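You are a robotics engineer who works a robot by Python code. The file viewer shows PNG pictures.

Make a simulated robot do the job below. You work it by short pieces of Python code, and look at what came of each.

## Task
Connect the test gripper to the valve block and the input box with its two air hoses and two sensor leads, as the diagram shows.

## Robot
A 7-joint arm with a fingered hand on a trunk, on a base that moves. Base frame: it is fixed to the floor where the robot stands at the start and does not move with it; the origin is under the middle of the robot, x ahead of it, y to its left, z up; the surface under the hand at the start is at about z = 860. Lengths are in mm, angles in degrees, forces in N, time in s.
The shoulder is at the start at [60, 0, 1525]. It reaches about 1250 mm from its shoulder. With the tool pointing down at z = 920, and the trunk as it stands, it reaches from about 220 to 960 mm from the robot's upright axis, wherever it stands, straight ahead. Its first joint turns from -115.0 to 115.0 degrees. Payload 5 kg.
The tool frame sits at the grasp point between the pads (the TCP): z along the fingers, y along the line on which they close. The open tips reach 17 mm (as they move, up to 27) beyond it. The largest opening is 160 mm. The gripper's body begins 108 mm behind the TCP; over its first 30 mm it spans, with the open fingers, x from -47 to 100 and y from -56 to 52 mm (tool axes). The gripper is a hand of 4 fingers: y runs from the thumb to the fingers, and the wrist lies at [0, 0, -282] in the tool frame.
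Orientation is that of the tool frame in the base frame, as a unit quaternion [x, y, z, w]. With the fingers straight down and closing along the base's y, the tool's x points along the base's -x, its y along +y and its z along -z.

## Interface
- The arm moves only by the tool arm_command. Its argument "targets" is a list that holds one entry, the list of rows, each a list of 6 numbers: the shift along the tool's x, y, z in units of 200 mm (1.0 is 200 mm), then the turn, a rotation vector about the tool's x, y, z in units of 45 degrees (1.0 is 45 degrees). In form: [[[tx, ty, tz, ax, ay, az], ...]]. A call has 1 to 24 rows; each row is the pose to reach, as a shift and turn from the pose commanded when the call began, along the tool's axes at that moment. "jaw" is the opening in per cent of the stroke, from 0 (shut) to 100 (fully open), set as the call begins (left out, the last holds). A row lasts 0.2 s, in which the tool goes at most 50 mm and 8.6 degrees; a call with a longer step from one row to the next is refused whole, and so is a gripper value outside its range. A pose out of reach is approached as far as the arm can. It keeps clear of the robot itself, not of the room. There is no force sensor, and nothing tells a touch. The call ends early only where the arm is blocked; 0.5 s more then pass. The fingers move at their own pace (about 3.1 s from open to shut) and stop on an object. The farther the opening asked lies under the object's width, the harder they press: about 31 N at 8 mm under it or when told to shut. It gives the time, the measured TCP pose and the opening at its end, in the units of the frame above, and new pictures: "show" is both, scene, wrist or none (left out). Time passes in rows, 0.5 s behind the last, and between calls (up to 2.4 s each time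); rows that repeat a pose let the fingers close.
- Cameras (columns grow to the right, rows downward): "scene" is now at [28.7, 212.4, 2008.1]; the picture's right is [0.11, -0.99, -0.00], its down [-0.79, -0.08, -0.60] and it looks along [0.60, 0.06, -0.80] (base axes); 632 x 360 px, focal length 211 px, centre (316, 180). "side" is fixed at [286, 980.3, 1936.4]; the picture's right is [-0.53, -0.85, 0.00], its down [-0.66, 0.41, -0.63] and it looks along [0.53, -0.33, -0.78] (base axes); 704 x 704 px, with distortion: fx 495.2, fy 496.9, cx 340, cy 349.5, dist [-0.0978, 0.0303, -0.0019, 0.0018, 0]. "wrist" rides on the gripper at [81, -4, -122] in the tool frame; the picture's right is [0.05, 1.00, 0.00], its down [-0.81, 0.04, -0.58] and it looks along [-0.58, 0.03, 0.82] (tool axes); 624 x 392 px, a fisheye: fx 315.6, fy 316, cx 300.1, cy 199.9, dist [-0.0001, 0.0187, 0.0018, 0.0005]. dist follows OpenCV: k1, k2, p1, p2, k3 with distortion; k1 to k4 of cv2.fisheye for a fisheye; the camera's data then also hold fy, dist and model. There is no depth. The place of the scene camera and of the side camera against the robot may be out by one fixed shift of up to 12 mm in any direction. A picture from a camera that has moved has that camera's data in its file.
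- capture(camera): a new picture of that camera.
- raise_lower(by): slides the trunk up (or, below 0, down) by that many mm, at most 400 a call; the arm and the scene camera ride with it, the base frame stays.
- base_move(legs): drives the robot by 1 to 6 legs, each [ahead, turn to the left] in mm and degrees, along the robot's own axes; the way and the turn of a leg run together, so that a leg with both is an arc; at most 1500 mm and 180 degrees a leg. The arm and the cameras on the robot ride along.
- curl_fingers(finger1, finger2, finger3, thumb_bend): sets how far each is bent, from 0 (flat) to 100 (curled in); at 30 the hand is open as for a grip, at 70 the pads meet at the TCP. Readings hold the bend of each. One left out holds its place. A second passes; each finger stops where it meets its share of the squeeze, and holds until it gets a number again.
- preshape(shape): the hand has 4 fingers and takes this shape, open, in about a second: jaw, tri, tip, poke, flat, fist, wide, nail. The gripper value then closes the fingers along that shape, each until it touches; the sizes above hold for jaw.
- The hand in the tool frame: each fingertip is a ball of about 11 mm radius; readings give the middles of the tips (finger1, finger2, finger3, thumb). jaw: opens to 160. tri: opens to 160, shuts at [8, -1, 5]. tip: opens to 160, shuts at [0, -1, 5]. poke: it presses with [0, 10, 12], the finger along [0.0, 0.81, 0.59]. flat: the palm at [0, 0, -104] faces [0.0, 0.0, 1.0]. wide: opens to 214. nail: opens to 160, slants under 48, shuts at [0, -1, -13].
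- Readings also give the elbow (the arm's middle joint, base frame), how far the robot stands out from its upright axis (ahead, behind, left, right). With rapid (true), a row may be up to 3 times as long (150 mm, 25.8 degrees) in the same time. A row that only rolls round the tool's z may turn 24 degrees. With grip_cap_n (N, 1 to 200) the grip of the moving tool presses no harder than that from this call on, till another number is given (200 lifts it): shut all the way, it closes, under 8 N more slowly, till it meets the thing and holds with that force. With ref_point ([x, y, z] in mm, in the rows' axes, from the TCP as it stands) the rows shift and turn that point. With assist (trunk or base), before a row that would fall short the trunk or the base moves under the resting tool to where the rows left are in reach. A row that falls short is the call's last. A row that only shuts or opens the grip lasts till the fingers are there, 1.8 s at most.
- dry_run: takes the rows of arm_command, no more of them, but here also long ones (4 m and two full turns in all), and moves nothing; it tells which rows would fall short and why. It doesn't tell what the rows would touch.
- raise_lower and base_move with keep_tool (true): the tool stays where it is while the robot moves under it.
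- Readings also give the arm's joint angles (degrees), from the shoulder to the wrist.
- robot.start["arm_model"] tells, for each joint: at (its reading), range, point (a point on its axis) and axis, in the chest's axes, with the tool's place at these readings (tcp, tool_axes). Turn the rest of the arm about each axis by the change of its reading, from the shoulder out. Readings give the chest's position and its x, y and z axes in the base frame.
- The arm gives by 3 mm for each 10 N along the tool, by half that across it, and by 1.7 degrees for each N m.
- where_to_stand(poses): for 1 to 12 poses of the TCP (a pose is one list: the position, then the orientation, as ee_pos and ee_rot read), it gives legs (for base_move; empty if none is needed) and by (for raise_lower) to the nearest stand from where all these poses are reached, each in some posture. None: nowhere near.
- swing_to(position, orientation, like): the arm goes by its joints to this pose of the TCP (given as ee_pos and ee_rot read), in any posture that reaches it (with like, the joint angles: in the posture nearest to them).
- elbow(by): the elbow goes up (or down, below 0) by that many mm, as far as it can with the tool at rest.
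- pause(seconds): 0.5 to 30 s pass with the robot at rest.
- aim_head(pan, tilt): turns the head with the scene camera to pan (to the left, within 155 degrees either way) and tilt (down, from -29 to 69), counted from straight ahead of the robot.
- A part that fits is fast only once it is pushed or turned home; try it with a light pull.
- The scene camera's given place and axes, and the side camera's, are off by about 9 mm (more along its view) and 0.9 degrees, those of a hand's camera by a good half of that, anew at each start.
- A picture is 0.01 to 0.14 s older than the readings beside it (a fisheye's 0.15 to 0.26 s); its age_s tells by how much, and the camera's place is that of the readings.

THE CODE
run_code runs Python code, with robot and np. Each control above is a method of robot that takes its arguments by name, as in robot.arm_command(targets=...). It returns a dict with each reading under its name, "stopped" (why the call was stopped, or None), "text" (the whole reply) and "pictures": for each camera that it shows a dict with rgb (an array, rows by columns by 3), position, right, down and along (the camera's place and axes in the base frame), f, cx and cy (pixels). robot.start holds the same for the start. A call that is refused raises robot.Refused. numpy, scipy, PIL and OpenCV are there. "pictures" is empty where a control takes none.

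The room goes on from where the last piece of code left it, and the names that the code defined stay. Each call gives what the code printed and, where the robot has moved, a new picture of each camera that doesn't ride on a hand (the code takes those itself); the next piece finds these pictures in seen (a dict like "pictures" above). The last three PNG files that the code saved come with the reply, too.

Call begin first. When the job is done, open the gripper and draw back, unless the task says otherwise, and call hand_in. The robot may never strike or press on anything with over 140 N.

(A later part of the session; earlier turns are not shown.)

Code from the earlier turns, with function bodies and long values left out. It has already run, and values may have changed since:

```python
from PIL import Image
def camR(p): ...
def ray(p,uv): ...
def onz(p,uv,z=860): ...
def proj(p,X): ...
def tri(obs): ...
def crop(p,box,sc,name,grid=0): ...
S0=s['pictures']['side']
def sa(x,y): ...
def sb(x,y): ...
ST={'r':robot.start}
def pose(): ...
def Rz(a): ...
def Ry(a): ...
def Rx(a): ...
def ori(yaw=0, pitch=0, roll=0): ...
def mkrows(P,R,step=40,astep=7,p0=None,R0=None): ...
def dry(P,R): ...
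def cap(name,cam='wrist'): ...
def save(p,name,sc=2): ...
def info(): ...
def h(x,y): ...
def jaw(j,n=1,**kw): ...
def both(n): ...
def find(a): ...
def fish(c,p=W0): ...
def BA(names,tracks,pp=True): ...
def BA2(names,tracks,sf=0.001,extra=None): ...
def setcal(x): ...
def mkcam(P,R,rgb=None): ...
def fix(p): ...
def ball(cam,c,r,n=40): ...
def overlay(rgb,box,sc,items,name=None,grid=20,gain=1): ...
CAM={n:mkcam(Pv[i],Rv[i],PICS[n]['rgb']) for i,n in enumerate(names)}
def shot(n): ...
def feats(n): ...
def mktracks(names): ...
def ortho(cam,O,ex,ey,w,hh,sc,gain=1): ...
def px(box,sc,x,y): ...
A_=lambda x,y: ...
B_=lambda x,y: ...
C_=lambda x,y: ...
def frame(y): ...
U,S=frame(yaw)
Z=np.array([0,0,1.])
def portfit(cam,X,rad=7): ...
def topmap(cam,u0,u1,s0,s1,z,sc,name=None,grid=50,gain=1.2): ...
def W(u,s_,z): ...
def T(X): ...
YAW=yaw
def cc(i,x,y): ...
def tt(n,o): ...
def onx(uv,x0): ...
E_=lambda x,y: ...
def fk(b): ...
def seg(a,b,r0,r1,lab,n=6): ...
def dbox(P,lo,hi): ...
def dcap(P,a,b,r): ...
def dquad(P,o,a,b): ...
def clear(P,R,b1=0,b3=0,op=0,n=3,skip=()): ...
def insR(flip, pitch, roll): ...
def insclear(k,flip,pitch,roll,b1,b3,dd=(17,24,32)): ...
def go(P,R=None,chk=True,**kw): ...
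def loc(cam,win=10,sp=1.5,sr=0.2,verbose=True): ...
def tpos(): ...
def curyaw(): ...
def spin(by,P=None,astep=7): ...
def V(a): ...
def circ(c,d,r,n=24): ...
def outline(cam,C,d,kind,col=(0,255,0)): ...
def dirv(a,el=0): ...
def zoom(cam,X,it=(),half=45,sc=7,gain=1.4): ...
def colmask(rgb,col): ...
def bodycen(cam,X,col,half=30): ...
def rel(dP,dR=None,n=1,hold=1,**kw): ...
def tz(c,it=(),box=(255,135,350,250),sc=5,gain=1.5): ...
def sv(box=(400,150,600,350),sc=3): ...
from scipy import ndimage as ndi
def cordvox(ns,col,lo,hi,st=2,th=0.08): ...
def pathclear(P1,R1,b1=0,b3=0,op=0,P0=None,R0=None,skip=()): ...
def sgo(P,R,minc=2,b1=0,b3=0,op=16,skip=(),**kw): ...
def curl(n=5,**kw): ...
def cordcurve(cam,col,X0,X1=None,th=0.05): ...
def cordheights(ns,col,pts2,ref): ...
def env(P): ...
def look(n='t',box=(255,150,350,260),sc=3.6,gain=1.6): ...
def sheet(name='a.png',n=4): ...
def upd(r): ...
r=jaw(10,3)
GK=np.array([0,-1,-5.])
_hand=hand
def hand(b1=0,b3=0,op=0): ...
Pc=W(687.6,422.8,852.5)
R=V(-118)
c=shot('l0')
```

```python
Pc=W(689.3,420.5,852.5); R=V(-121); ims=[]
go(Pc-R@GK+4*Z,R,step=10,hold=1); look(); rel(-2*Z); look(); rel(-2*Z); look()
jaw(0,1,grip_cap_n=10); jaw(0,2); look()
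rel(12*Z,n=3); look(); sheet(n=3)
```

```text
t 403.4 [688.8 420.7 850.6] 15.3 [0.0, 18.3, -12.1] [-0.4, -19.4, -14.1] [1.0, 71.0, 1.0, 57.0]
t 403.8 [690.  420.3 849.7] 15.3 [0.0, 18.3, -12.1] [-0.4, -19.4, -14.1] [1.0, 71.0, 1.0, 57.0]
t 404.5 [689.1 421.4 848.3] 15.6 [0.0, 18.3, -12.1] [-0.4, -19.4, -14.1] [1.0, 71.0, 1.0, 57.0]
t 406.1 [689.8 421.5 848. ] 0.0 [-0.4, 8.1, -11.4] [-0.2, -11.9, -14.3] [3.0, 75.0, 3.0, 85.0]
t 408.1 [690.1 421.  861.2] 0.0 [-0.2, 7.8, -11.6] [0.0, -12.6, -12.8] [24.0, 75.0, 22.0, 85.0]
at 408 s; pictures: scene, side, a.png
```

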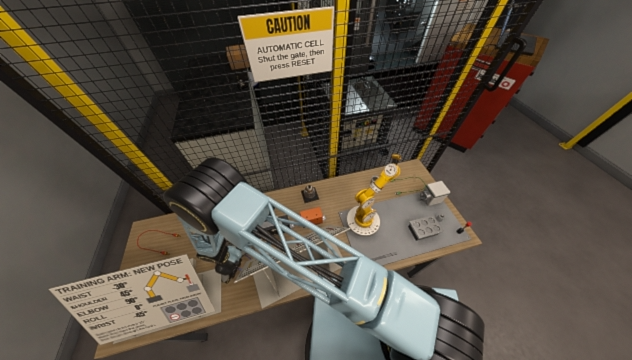

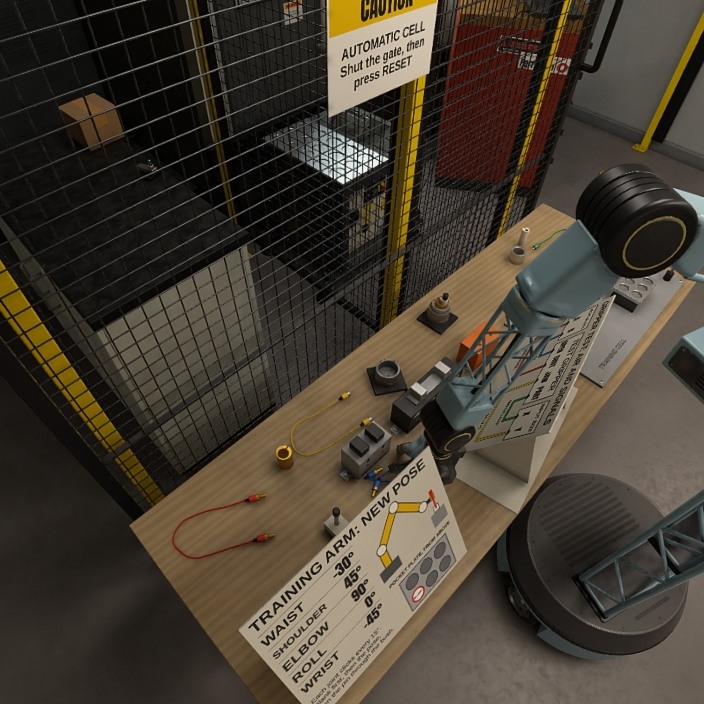

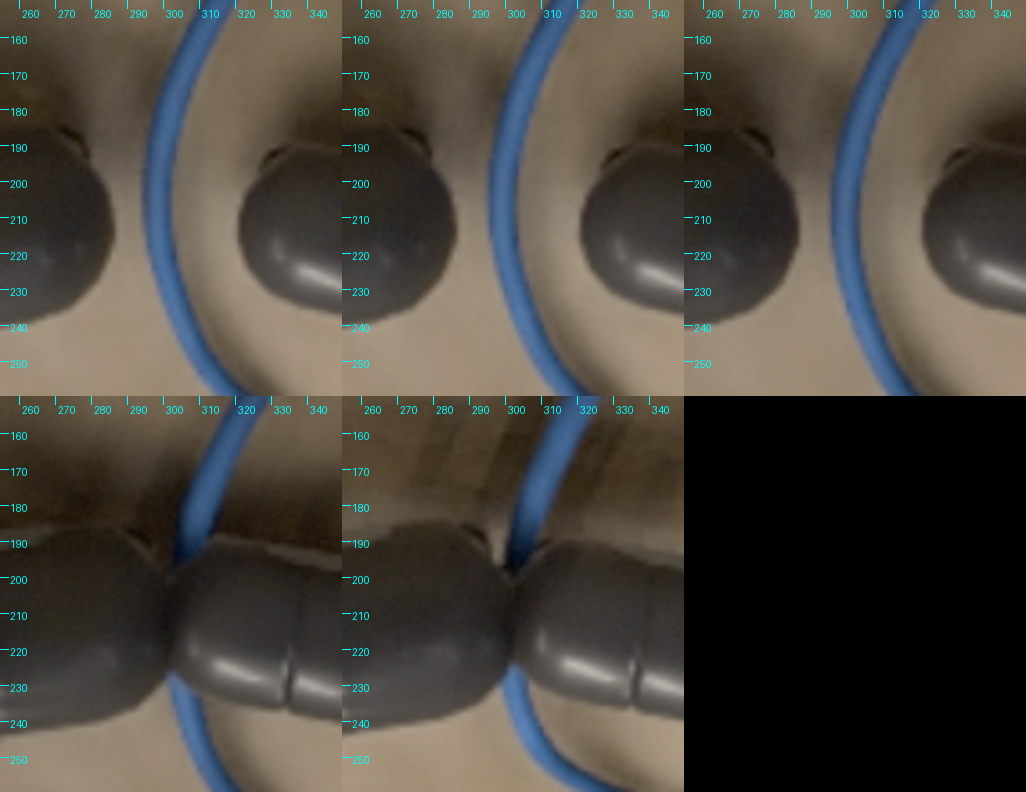

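```python
ims=[]; rel(25*Z,n=3); c=look(); save(c,'a.png')
```

```text
t 409.1 [690.1 421.6 884.8] 0.0 [-0.2, 7.8, -11.6] [0.0, -12.6, -12.8] [27.0, 75.0, 27.0, 85.0]
at 409 s; pictures: scene, side, a.png
```

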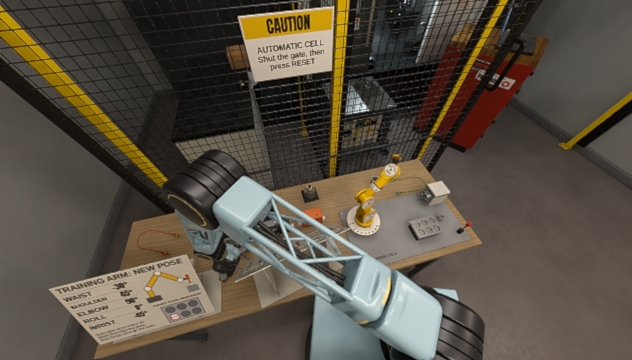

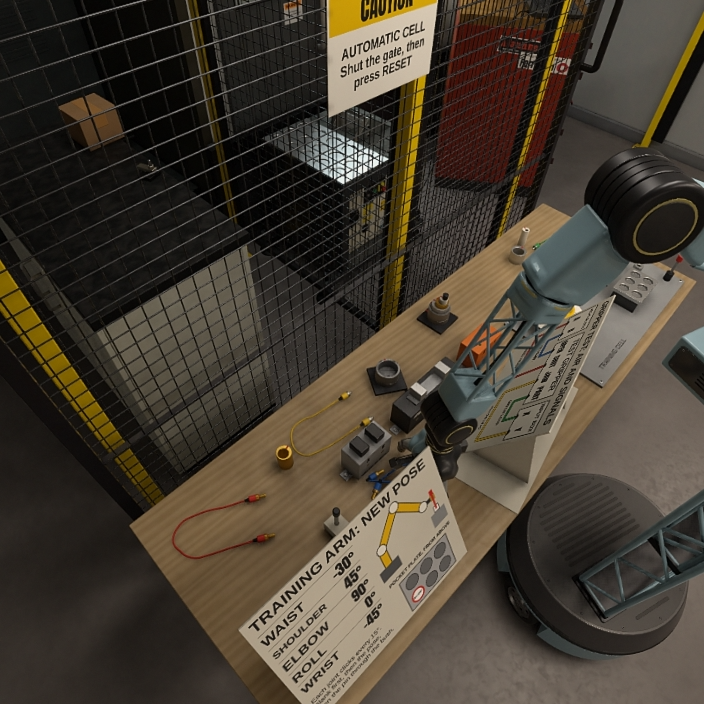

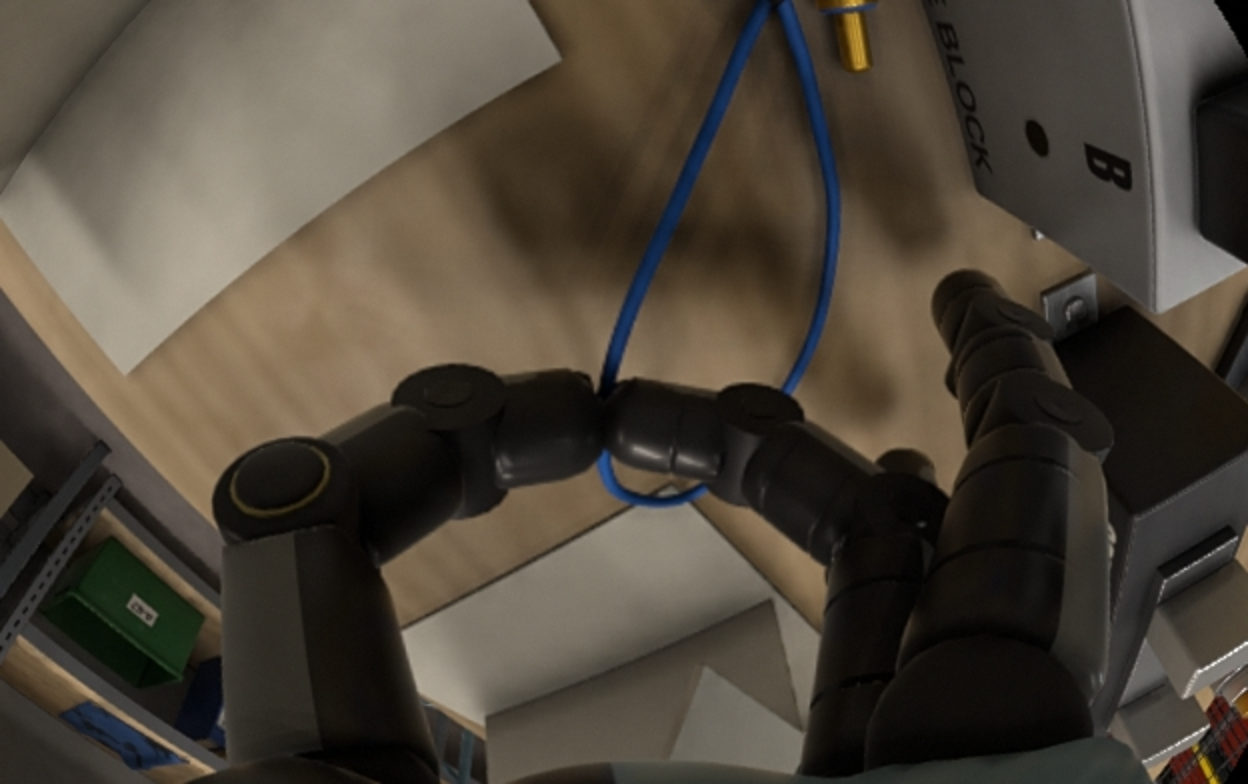

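```python
R=V(-121)
sgo(W(680,422,930),R,op=0,step=10,b1=26,b3=26); sgo(W(655,425,985),R,op=0,step=10,b1=26,b3=26); c=shot('l1'); save(c,'a.png'); Image.fromarray(sv((330,420,450,520),8)).save('b.png')
```

```text
at 413 s; pictures: scene, side, a.png, b.png
```

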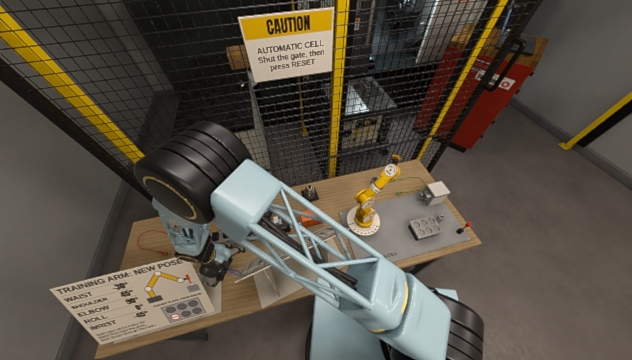

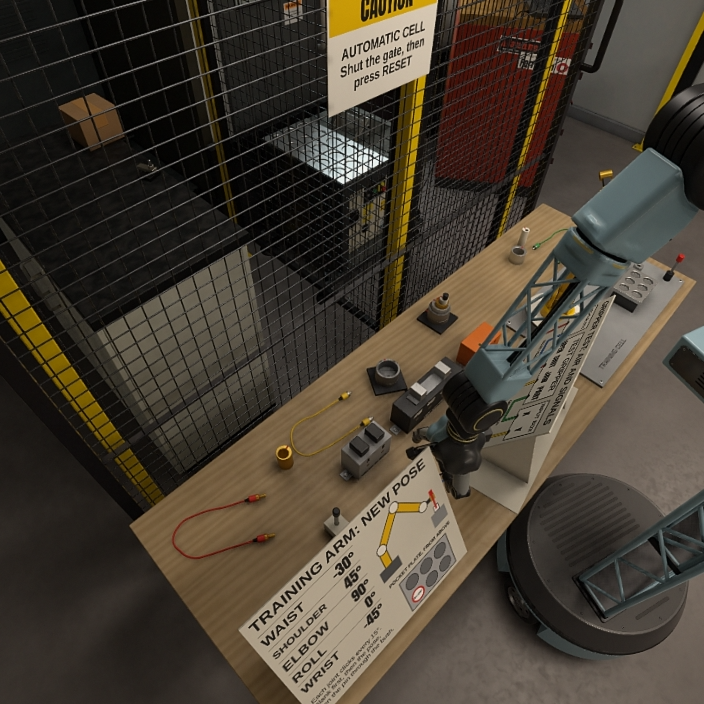

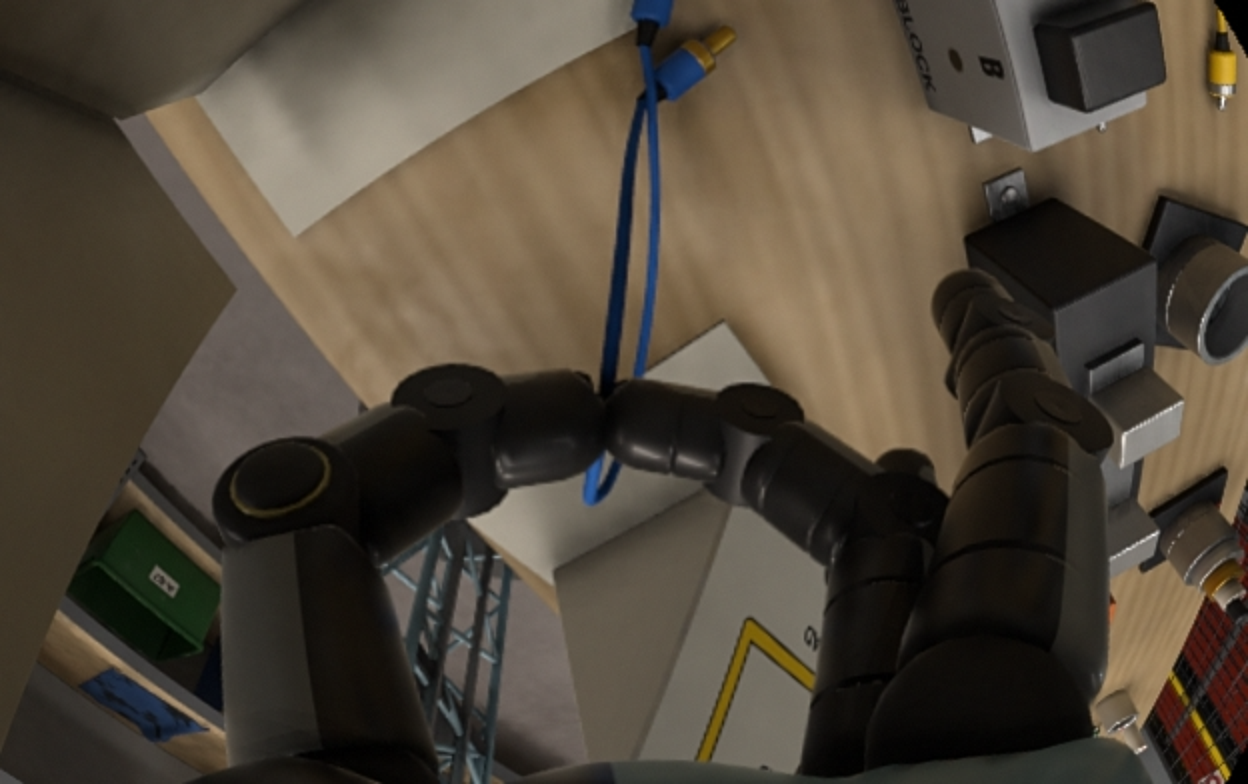

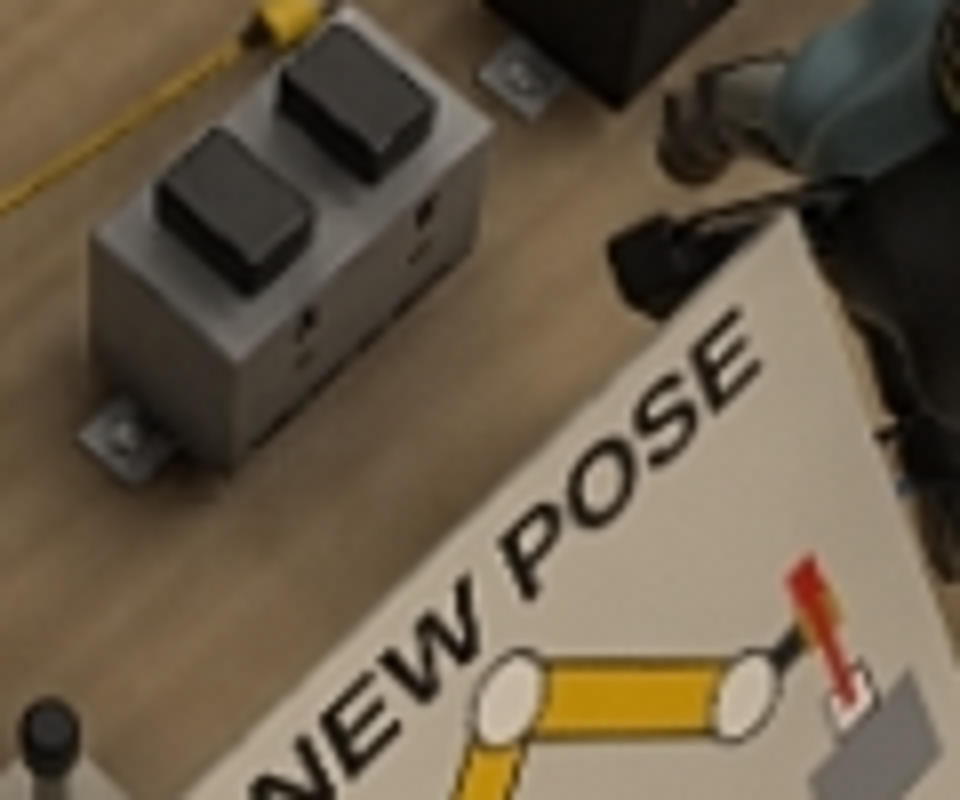

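```python
sgo(W(720,400,1005),R,op=0,step=10,b1=26,b3=26); sgo(W(772,385,1015),R,op=0,step=10,b1=26,b3=26); upd(robot.pause(seconds=1)); c=shot('l2'); save(c,'a.png'); Image.fromarray(sv((330,400,460,520),8)).save('b.png')
```

```text
go: off by [1.3 2.8 1.9]
at 418 s; pictures: scene, side, a.png, b.png
```

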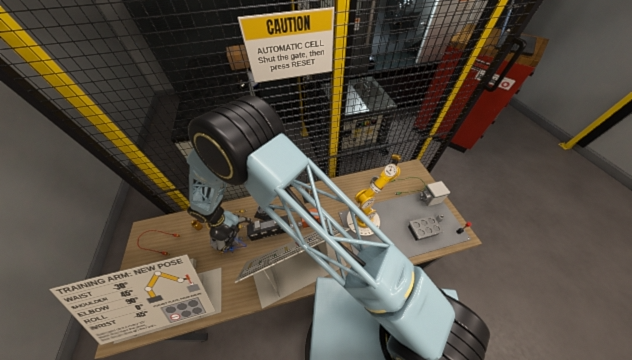

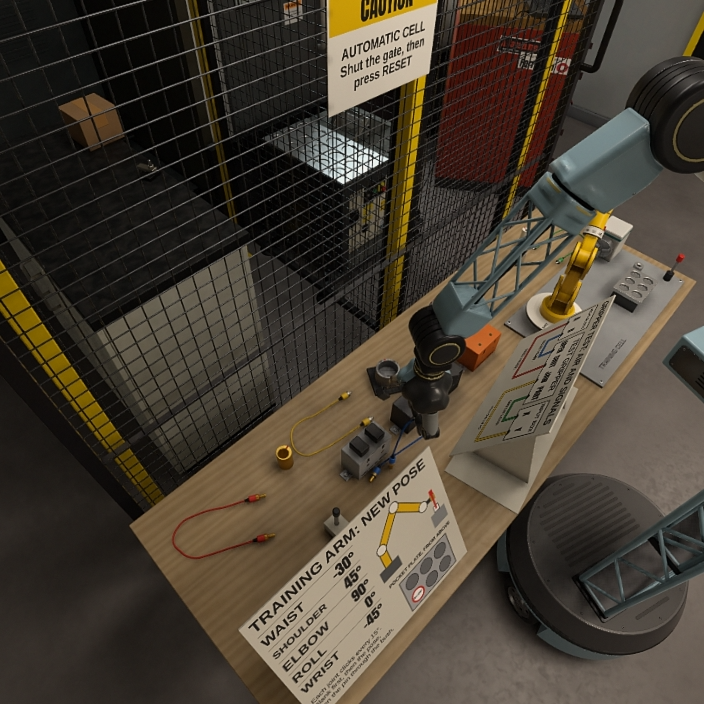

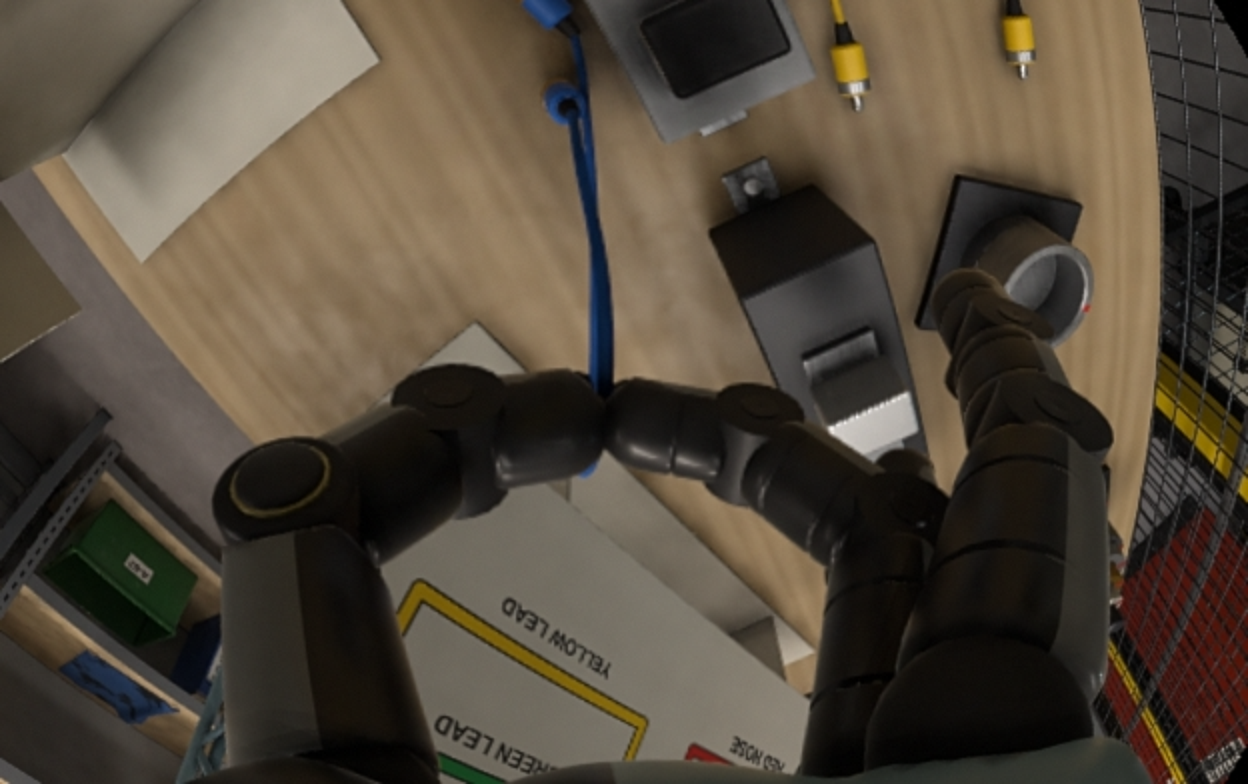

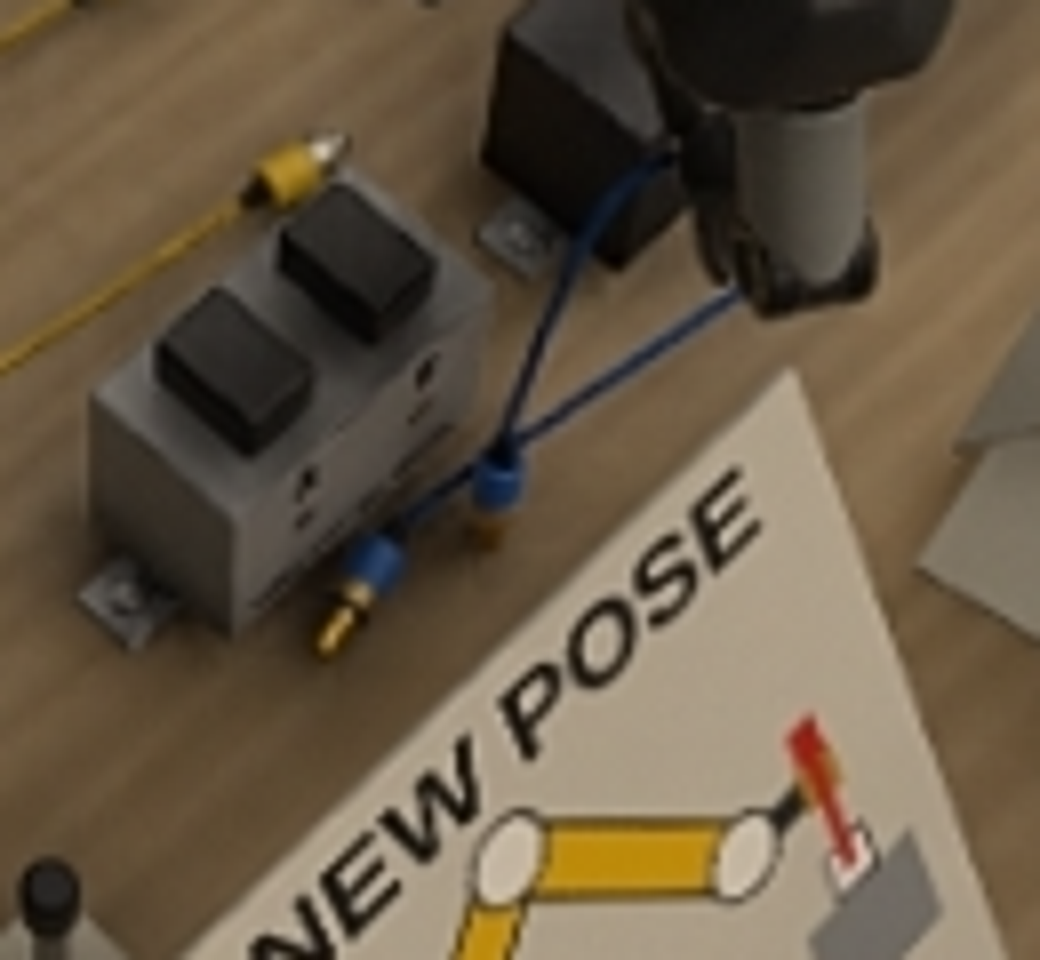

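```python
R=V(-145)
for P in (W(735,365,1015),W(715,375,975),W(690,390,935),W(680,400,900)): print(clear(P,R,26,26,0))
sgo(W(735,360,1015),R,op=0,step=10,astep=3,b1=26,b3=26); c0=shot('l3')
sgo(W(715,372,975),R,op=0,step=8,b1=26,b3=26); c=shot('l4')
Image.fromarray(np.vstack([c0['rgb'][:250],c['rgb'][:250]])).resize((1248,1000)).save('a.png'); Image.fromarray(sv((330,400,460,520),8)).save('b.png')
```

```text
[(34.9, 'jaws', 'f1'), (62.3, 'rail', 'f1'), (71.4, 'grip', 'f1')]
[(23.6, 'jaws', 'f1'), (34.1, 'rail', 'f1'), (34.6, 'grip', 'f1')]
[(10.7, 'sign', 'f3'), (31.2, 'grip', 'f1'), (48.2, 'rail', 'f1')]
[(-3.7, 'sign', 'f3'), (36.4, 'table', 'f1'), (38.9, 'sign2', 'wrist')]
at 422 s; pictures: scene, side, a.png, b.png
```

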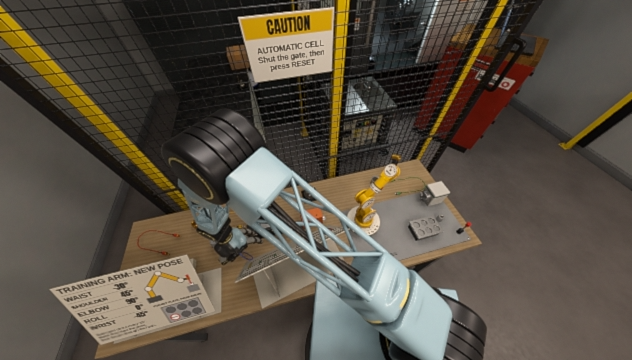

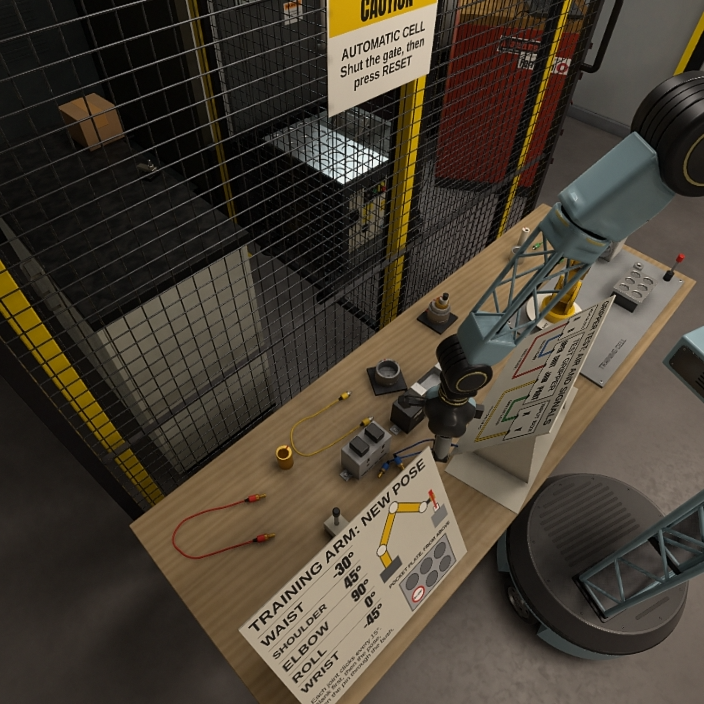

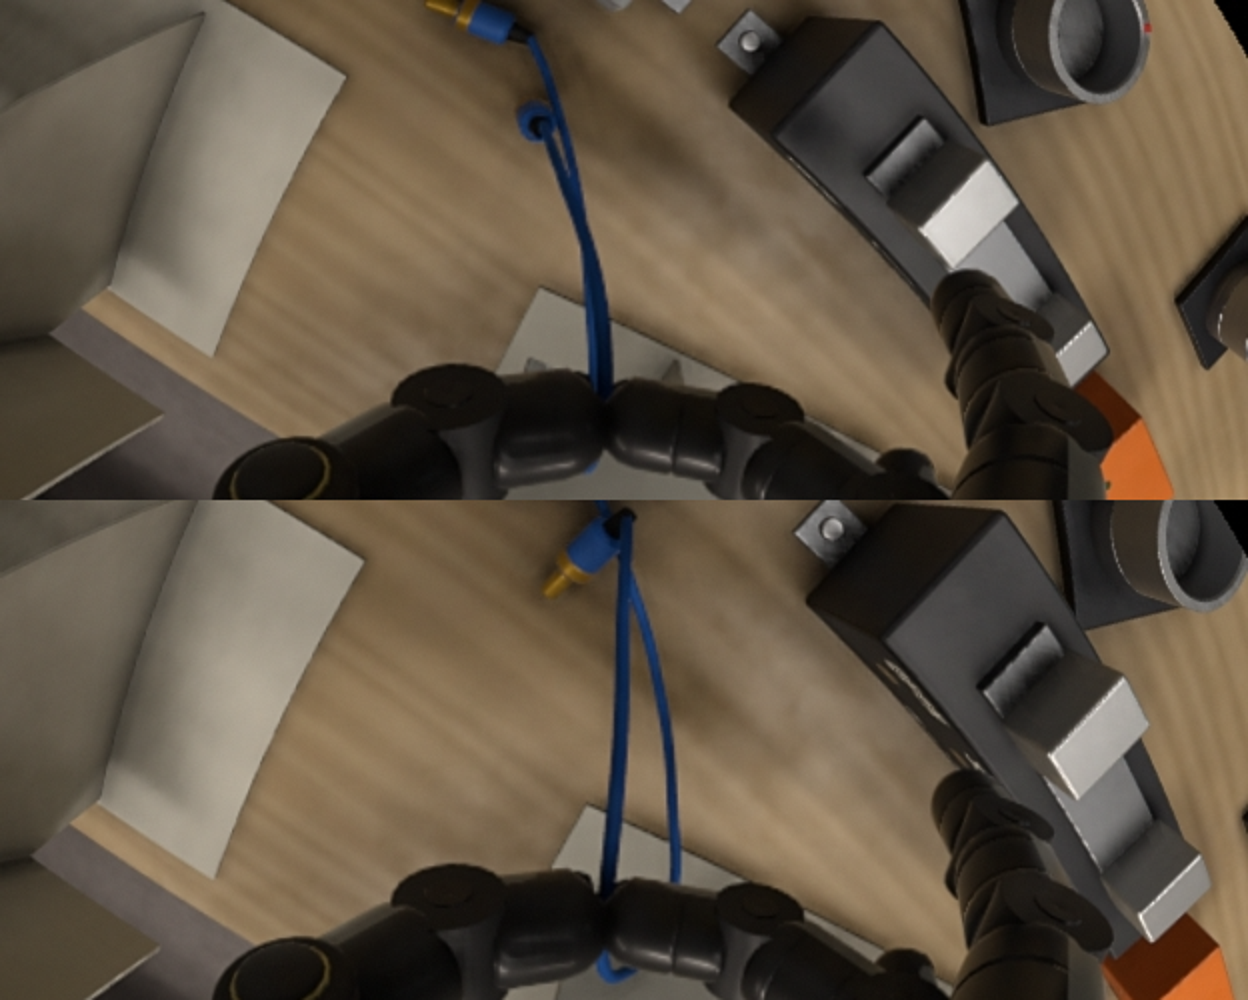

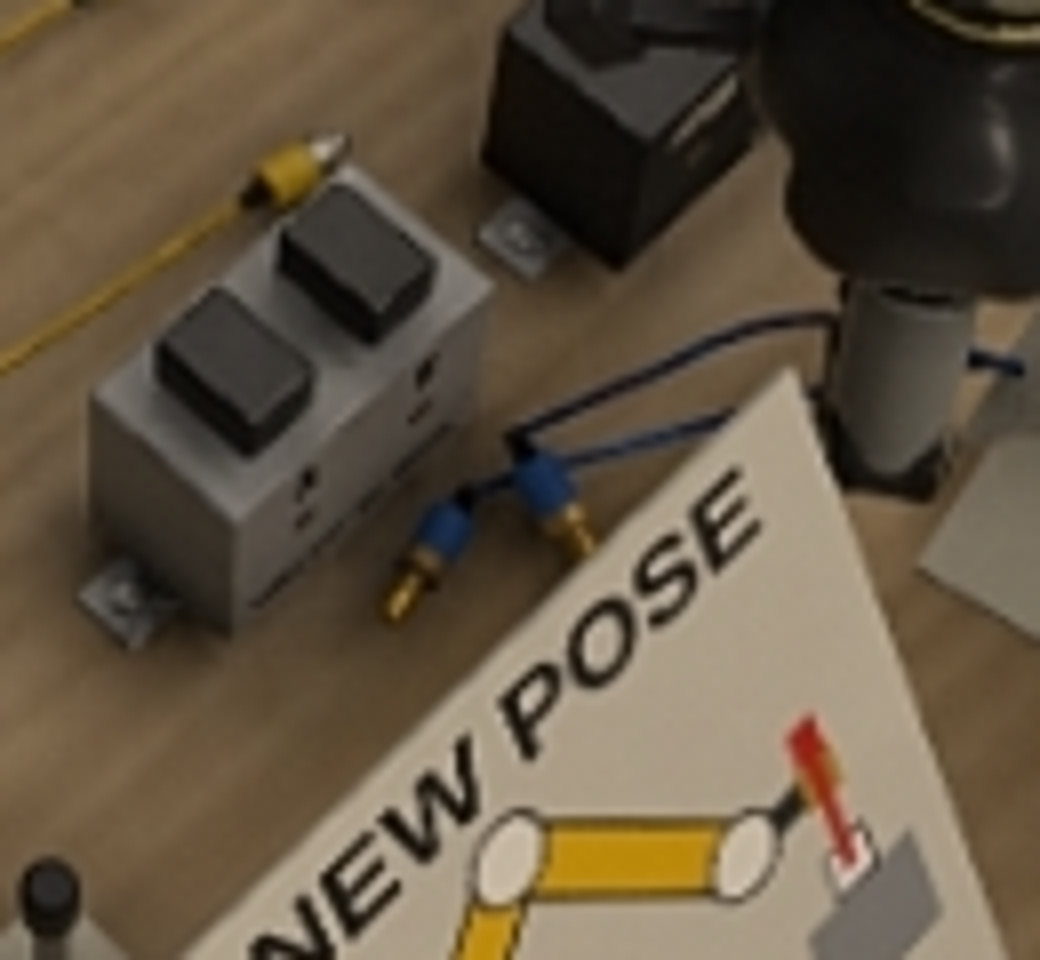

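```python
sgo(W(690,395,945),V(-135),op=0,step=8,b1=26,b3=26); sgo(W(672,408,905),V(-120),op=0,step=8,b1=26,b3=26)
jaw(15,1); jaw(15,2); sgo(W(700,410,1000),V(-120),step=15)
sgo(W(790,410,1040),V(-120)); spin(120,W(790,420,1040)); sgo(W(775,430,1020),ori(YAW,-14),hold=2)
c=shot('l5'); save(c,'a.png'); topmap(c,620,830,300,560,857.5,5,'b.png',20)
```

```text
at 437 s; pictures: scene, side, a.png, b.png
```

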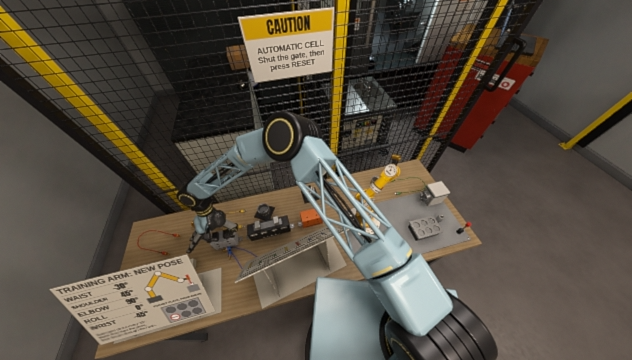

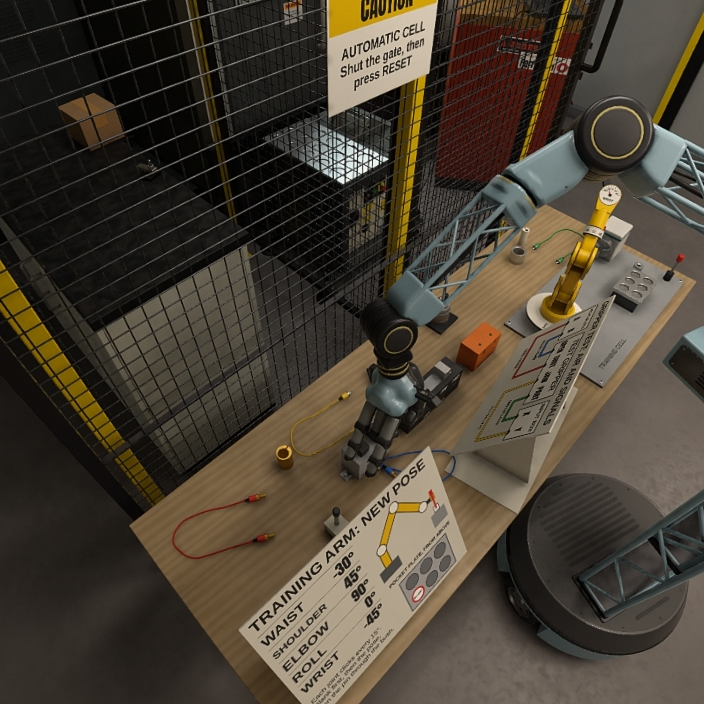

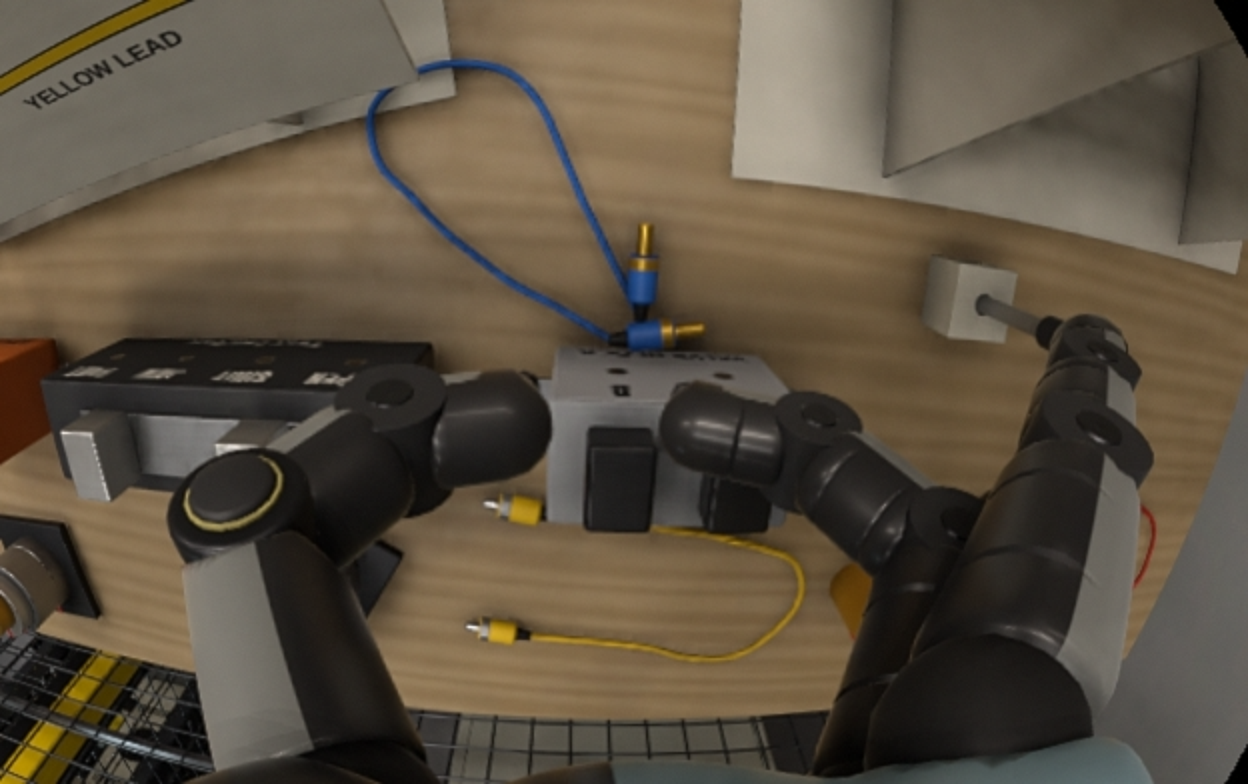

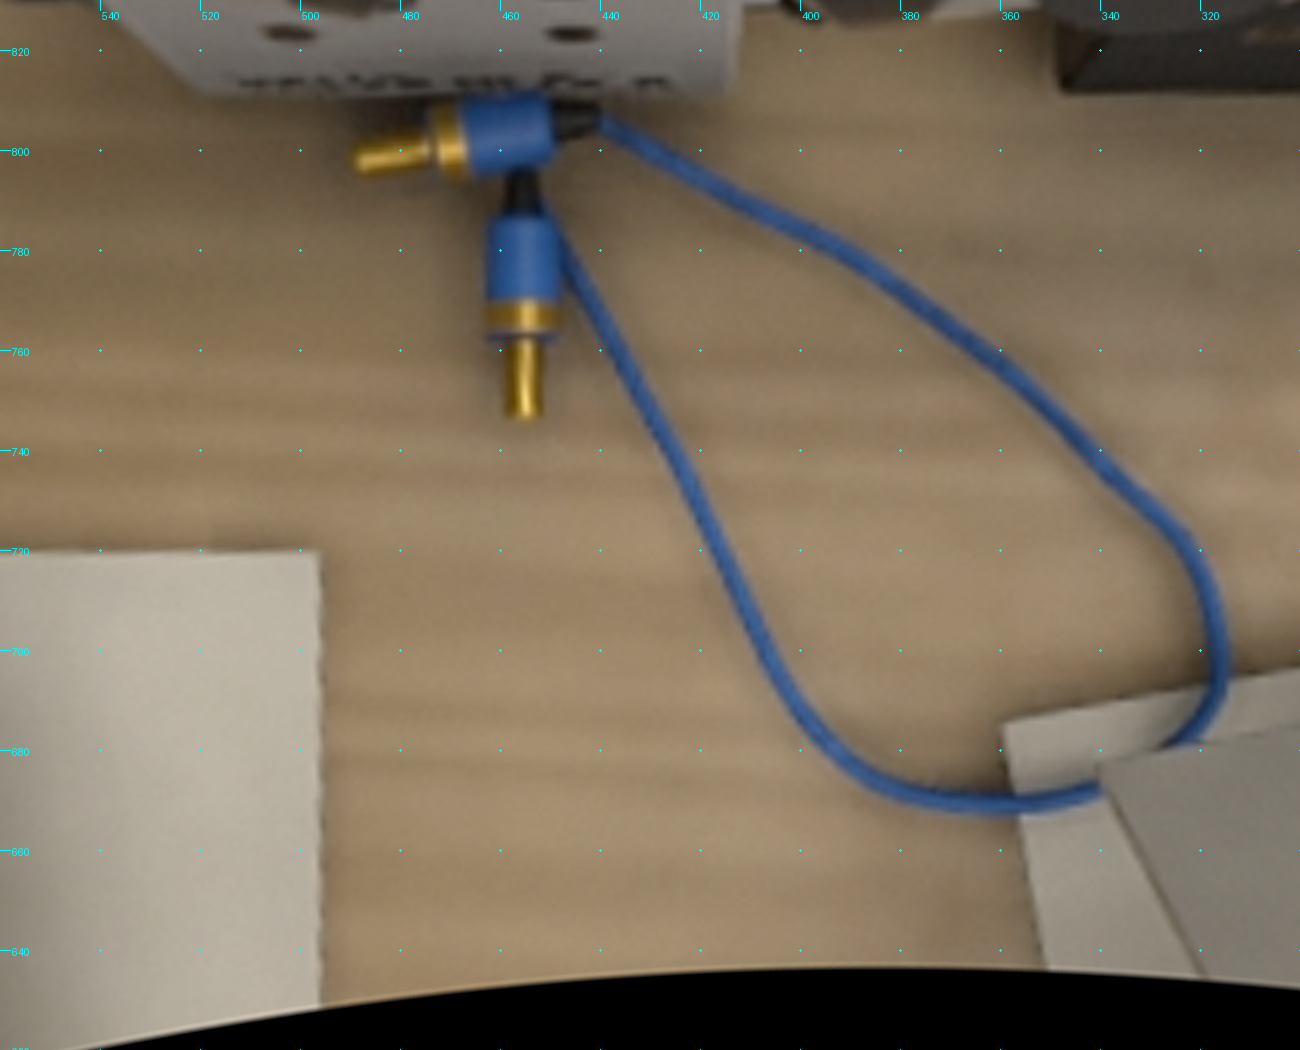

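```python
GK=np.array([0,-1,-4.5])
for yaw_ in (27,15,207,215):
    print(yaw_,[clear(W(u_,s_,852.5+dz)-V(yaw_)@GK,V(yaw_),0,0,0,n=2) for u_,s_,dz in ((728,421.5,0),(700,425,15),(668,430,15))])
```

```text
27 [[(3.5, 'table', 'f1'), (4.1, 'sign', 'cam')], [(10.9, 'sign2', 'wrist'), (14.2, 'sign', 'cam')], [(1.9, 'sign', 'th'), (3.2, 'sign2', 'wrist')]]
15 [[(3.5, 'table', 'f1'), (21.0, 'sign', 'cam')], [(10.9, 'sign2', 'wrist'), (14.1, 'sign', 'th')], [(-6.0, 'sign', 'th'), (3.2, 'sign2', 'wrist')]]
207 [[(-12.3, 'grip', 'f1'), (3.5, 'table', 'f1')], [(8.1, 'sign', 'f3'), (12.9, 'sign2', 'wrist')], [(-13.4, 'sign', 'f3'), (5.0, 'sign2', 'wrist')]]
215 [[(-22.3, 'grip', 'f1'), (3.5, 'table', 'f1')], [(2.7, 'grip', 'f1'), (12.9, 'sign2', 'wrist')], [(-8.6, 'sign', 'f3'), (4.9, 'sign2', 'wrist')]]
at 437 s; pictures: none, as the robot has not moved
```

```python
def findcord(c,X,R,col,w=14):
    y=R[:,1]; t=np.arange(-w,w,0.25); m=colmask(c['rgb'],col); out=[]
    for dx in (-6,0,6):
        q=proj(c,X+dx*R[:,0]+np.outer(t,y)); v=ndi.map_coordinates(m,[q[:,1],q[:,0]],order=1); v=np.maximum(v-(v.max()+v.min())/2,0); out.append((t*v).sum()/v.sum())
    return X+out[1]*y,np.degrees(np.arctan2(out[0]-out[2],12))
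def cordgrab(u_,s_,yaw_,col,z=852.5,cap_=10,zt=847.5):
    R=V(yaw_); X=W(u_,s_,z)
    sgo(X-R@GK+35*Z,R,op=0,hold=2); c=shot('cg'); X,a=findcord(c,X,R,col); print('cord at',T(X),'skew',round(a,1))
    ims.append(tz(c,[(proj(c,X),(0,255,0))],box=(255,120,350,230),sc=3.6))
    P=X-R@GK; P[2]=zt+z-852.5
    go(P,R,step=10,hold=2); look()
    jaw(0,1,grip_cap_n=cap_); jaw(0,2); rel(12*Z,n=3); look()
ims=[]; jaw(10,1); sgo(W(745,425,980),V(22))
cordgrab(730,423,22,'blue')
R=V(25); sgo(W(705,425,885),R,op=0,step=8,b1=26,b3=26); sgo(W(678,425,900),R,op=0,step=8,b1=26,b3=26); c=shot('m0'); sheet(); save(c,'b.png')
```

```text
cord at [731.7 418.8 852.5] skew 3.3
t 441.7 [731.4 420.9 848.3] 16.4 [-0.3, 17.6, -12.6] [-0.2, -21.2, -13.7] [1.0, 71.0, 1.0, 57.0]
t 444.7 [729.9 420.5 859.4] 0.0 [0.0, 6.8, -11.5] [0.1, -13.1, -14.2] [17.0, 75.0, 15.0, 85.0]
Traceback (most recent call last):
  File "code60", line 16, in <module>
    R=V(25); sgo(W(705,425,885),R,op=0,step=8,b1=26,b3=26); sgo(W(678,425,900),R,op=0,step=8,b1=26,b3=26); c=shot('m0'); sheet(); save(c,'b.png')
             ~~~^^^^^^^^^^^^^^^^^^^^^^^^^^^^^^^^^^^^^^^^^^
  File "code32", line 8, in sgo
    if c[0]<minc: raise RuntimeError('clearance %s'%(c,))
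                  ^^^^^^^^^^^^^^^^^^^^^^^^^^^^^^^^^^^^^^^
RuntimeError: clearance (-2.7, 'table', 'f1', np.float64(0.0))
at 445 s; pictures: scene, side
```

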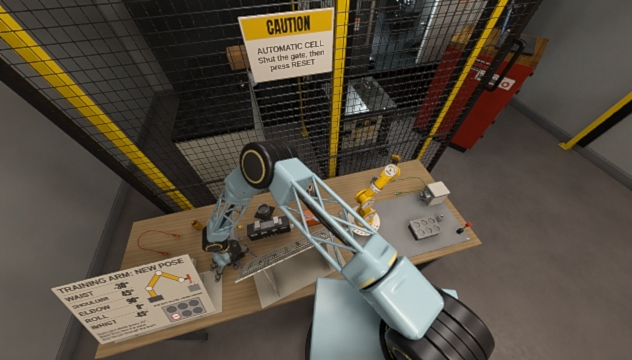

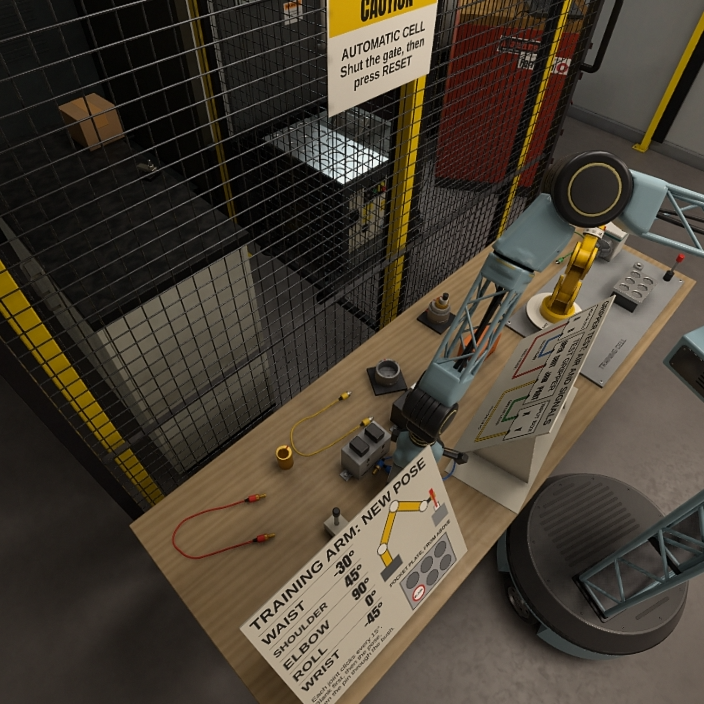

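```python
info(); upd(robot.curl_fingers(finger1=0,finger3=0))
R=V(25); sgo(W(705,425,875),R,op=0,step=8); sgo(W(680,425,885),R,op=0,step=8); c=shot('m0'); sheet(); save(c,'b.png'); info()
```

```text
pos [619.4, 569.5, 860.0] rot [-0.294, 0.956, 0.005, 0.0] w 0.0 J [-45.7, 75.3, 32.2, 89.6, -63.3, 34.5, -18.6] elbow [661.6, 287.6, 1510.6] base [231.6, -33.3, -7.5] chest [230.3, -29.8, 1415.3]
pos [570.2, 562.4, 885.1] rot [-0.321, 0.947, 0.001, 0.003] w 125.8 J [-48.4, 71.2, 32.0, 96.3, -65.8, 33.5, -13.7] elbow [640.3, 294.7, 1540.8] base [231.6, -33.3, -7.5] chest [229.3, -29.3, 1414.7]
at 449 s; pictures: scene, side, a.png, b.png
```

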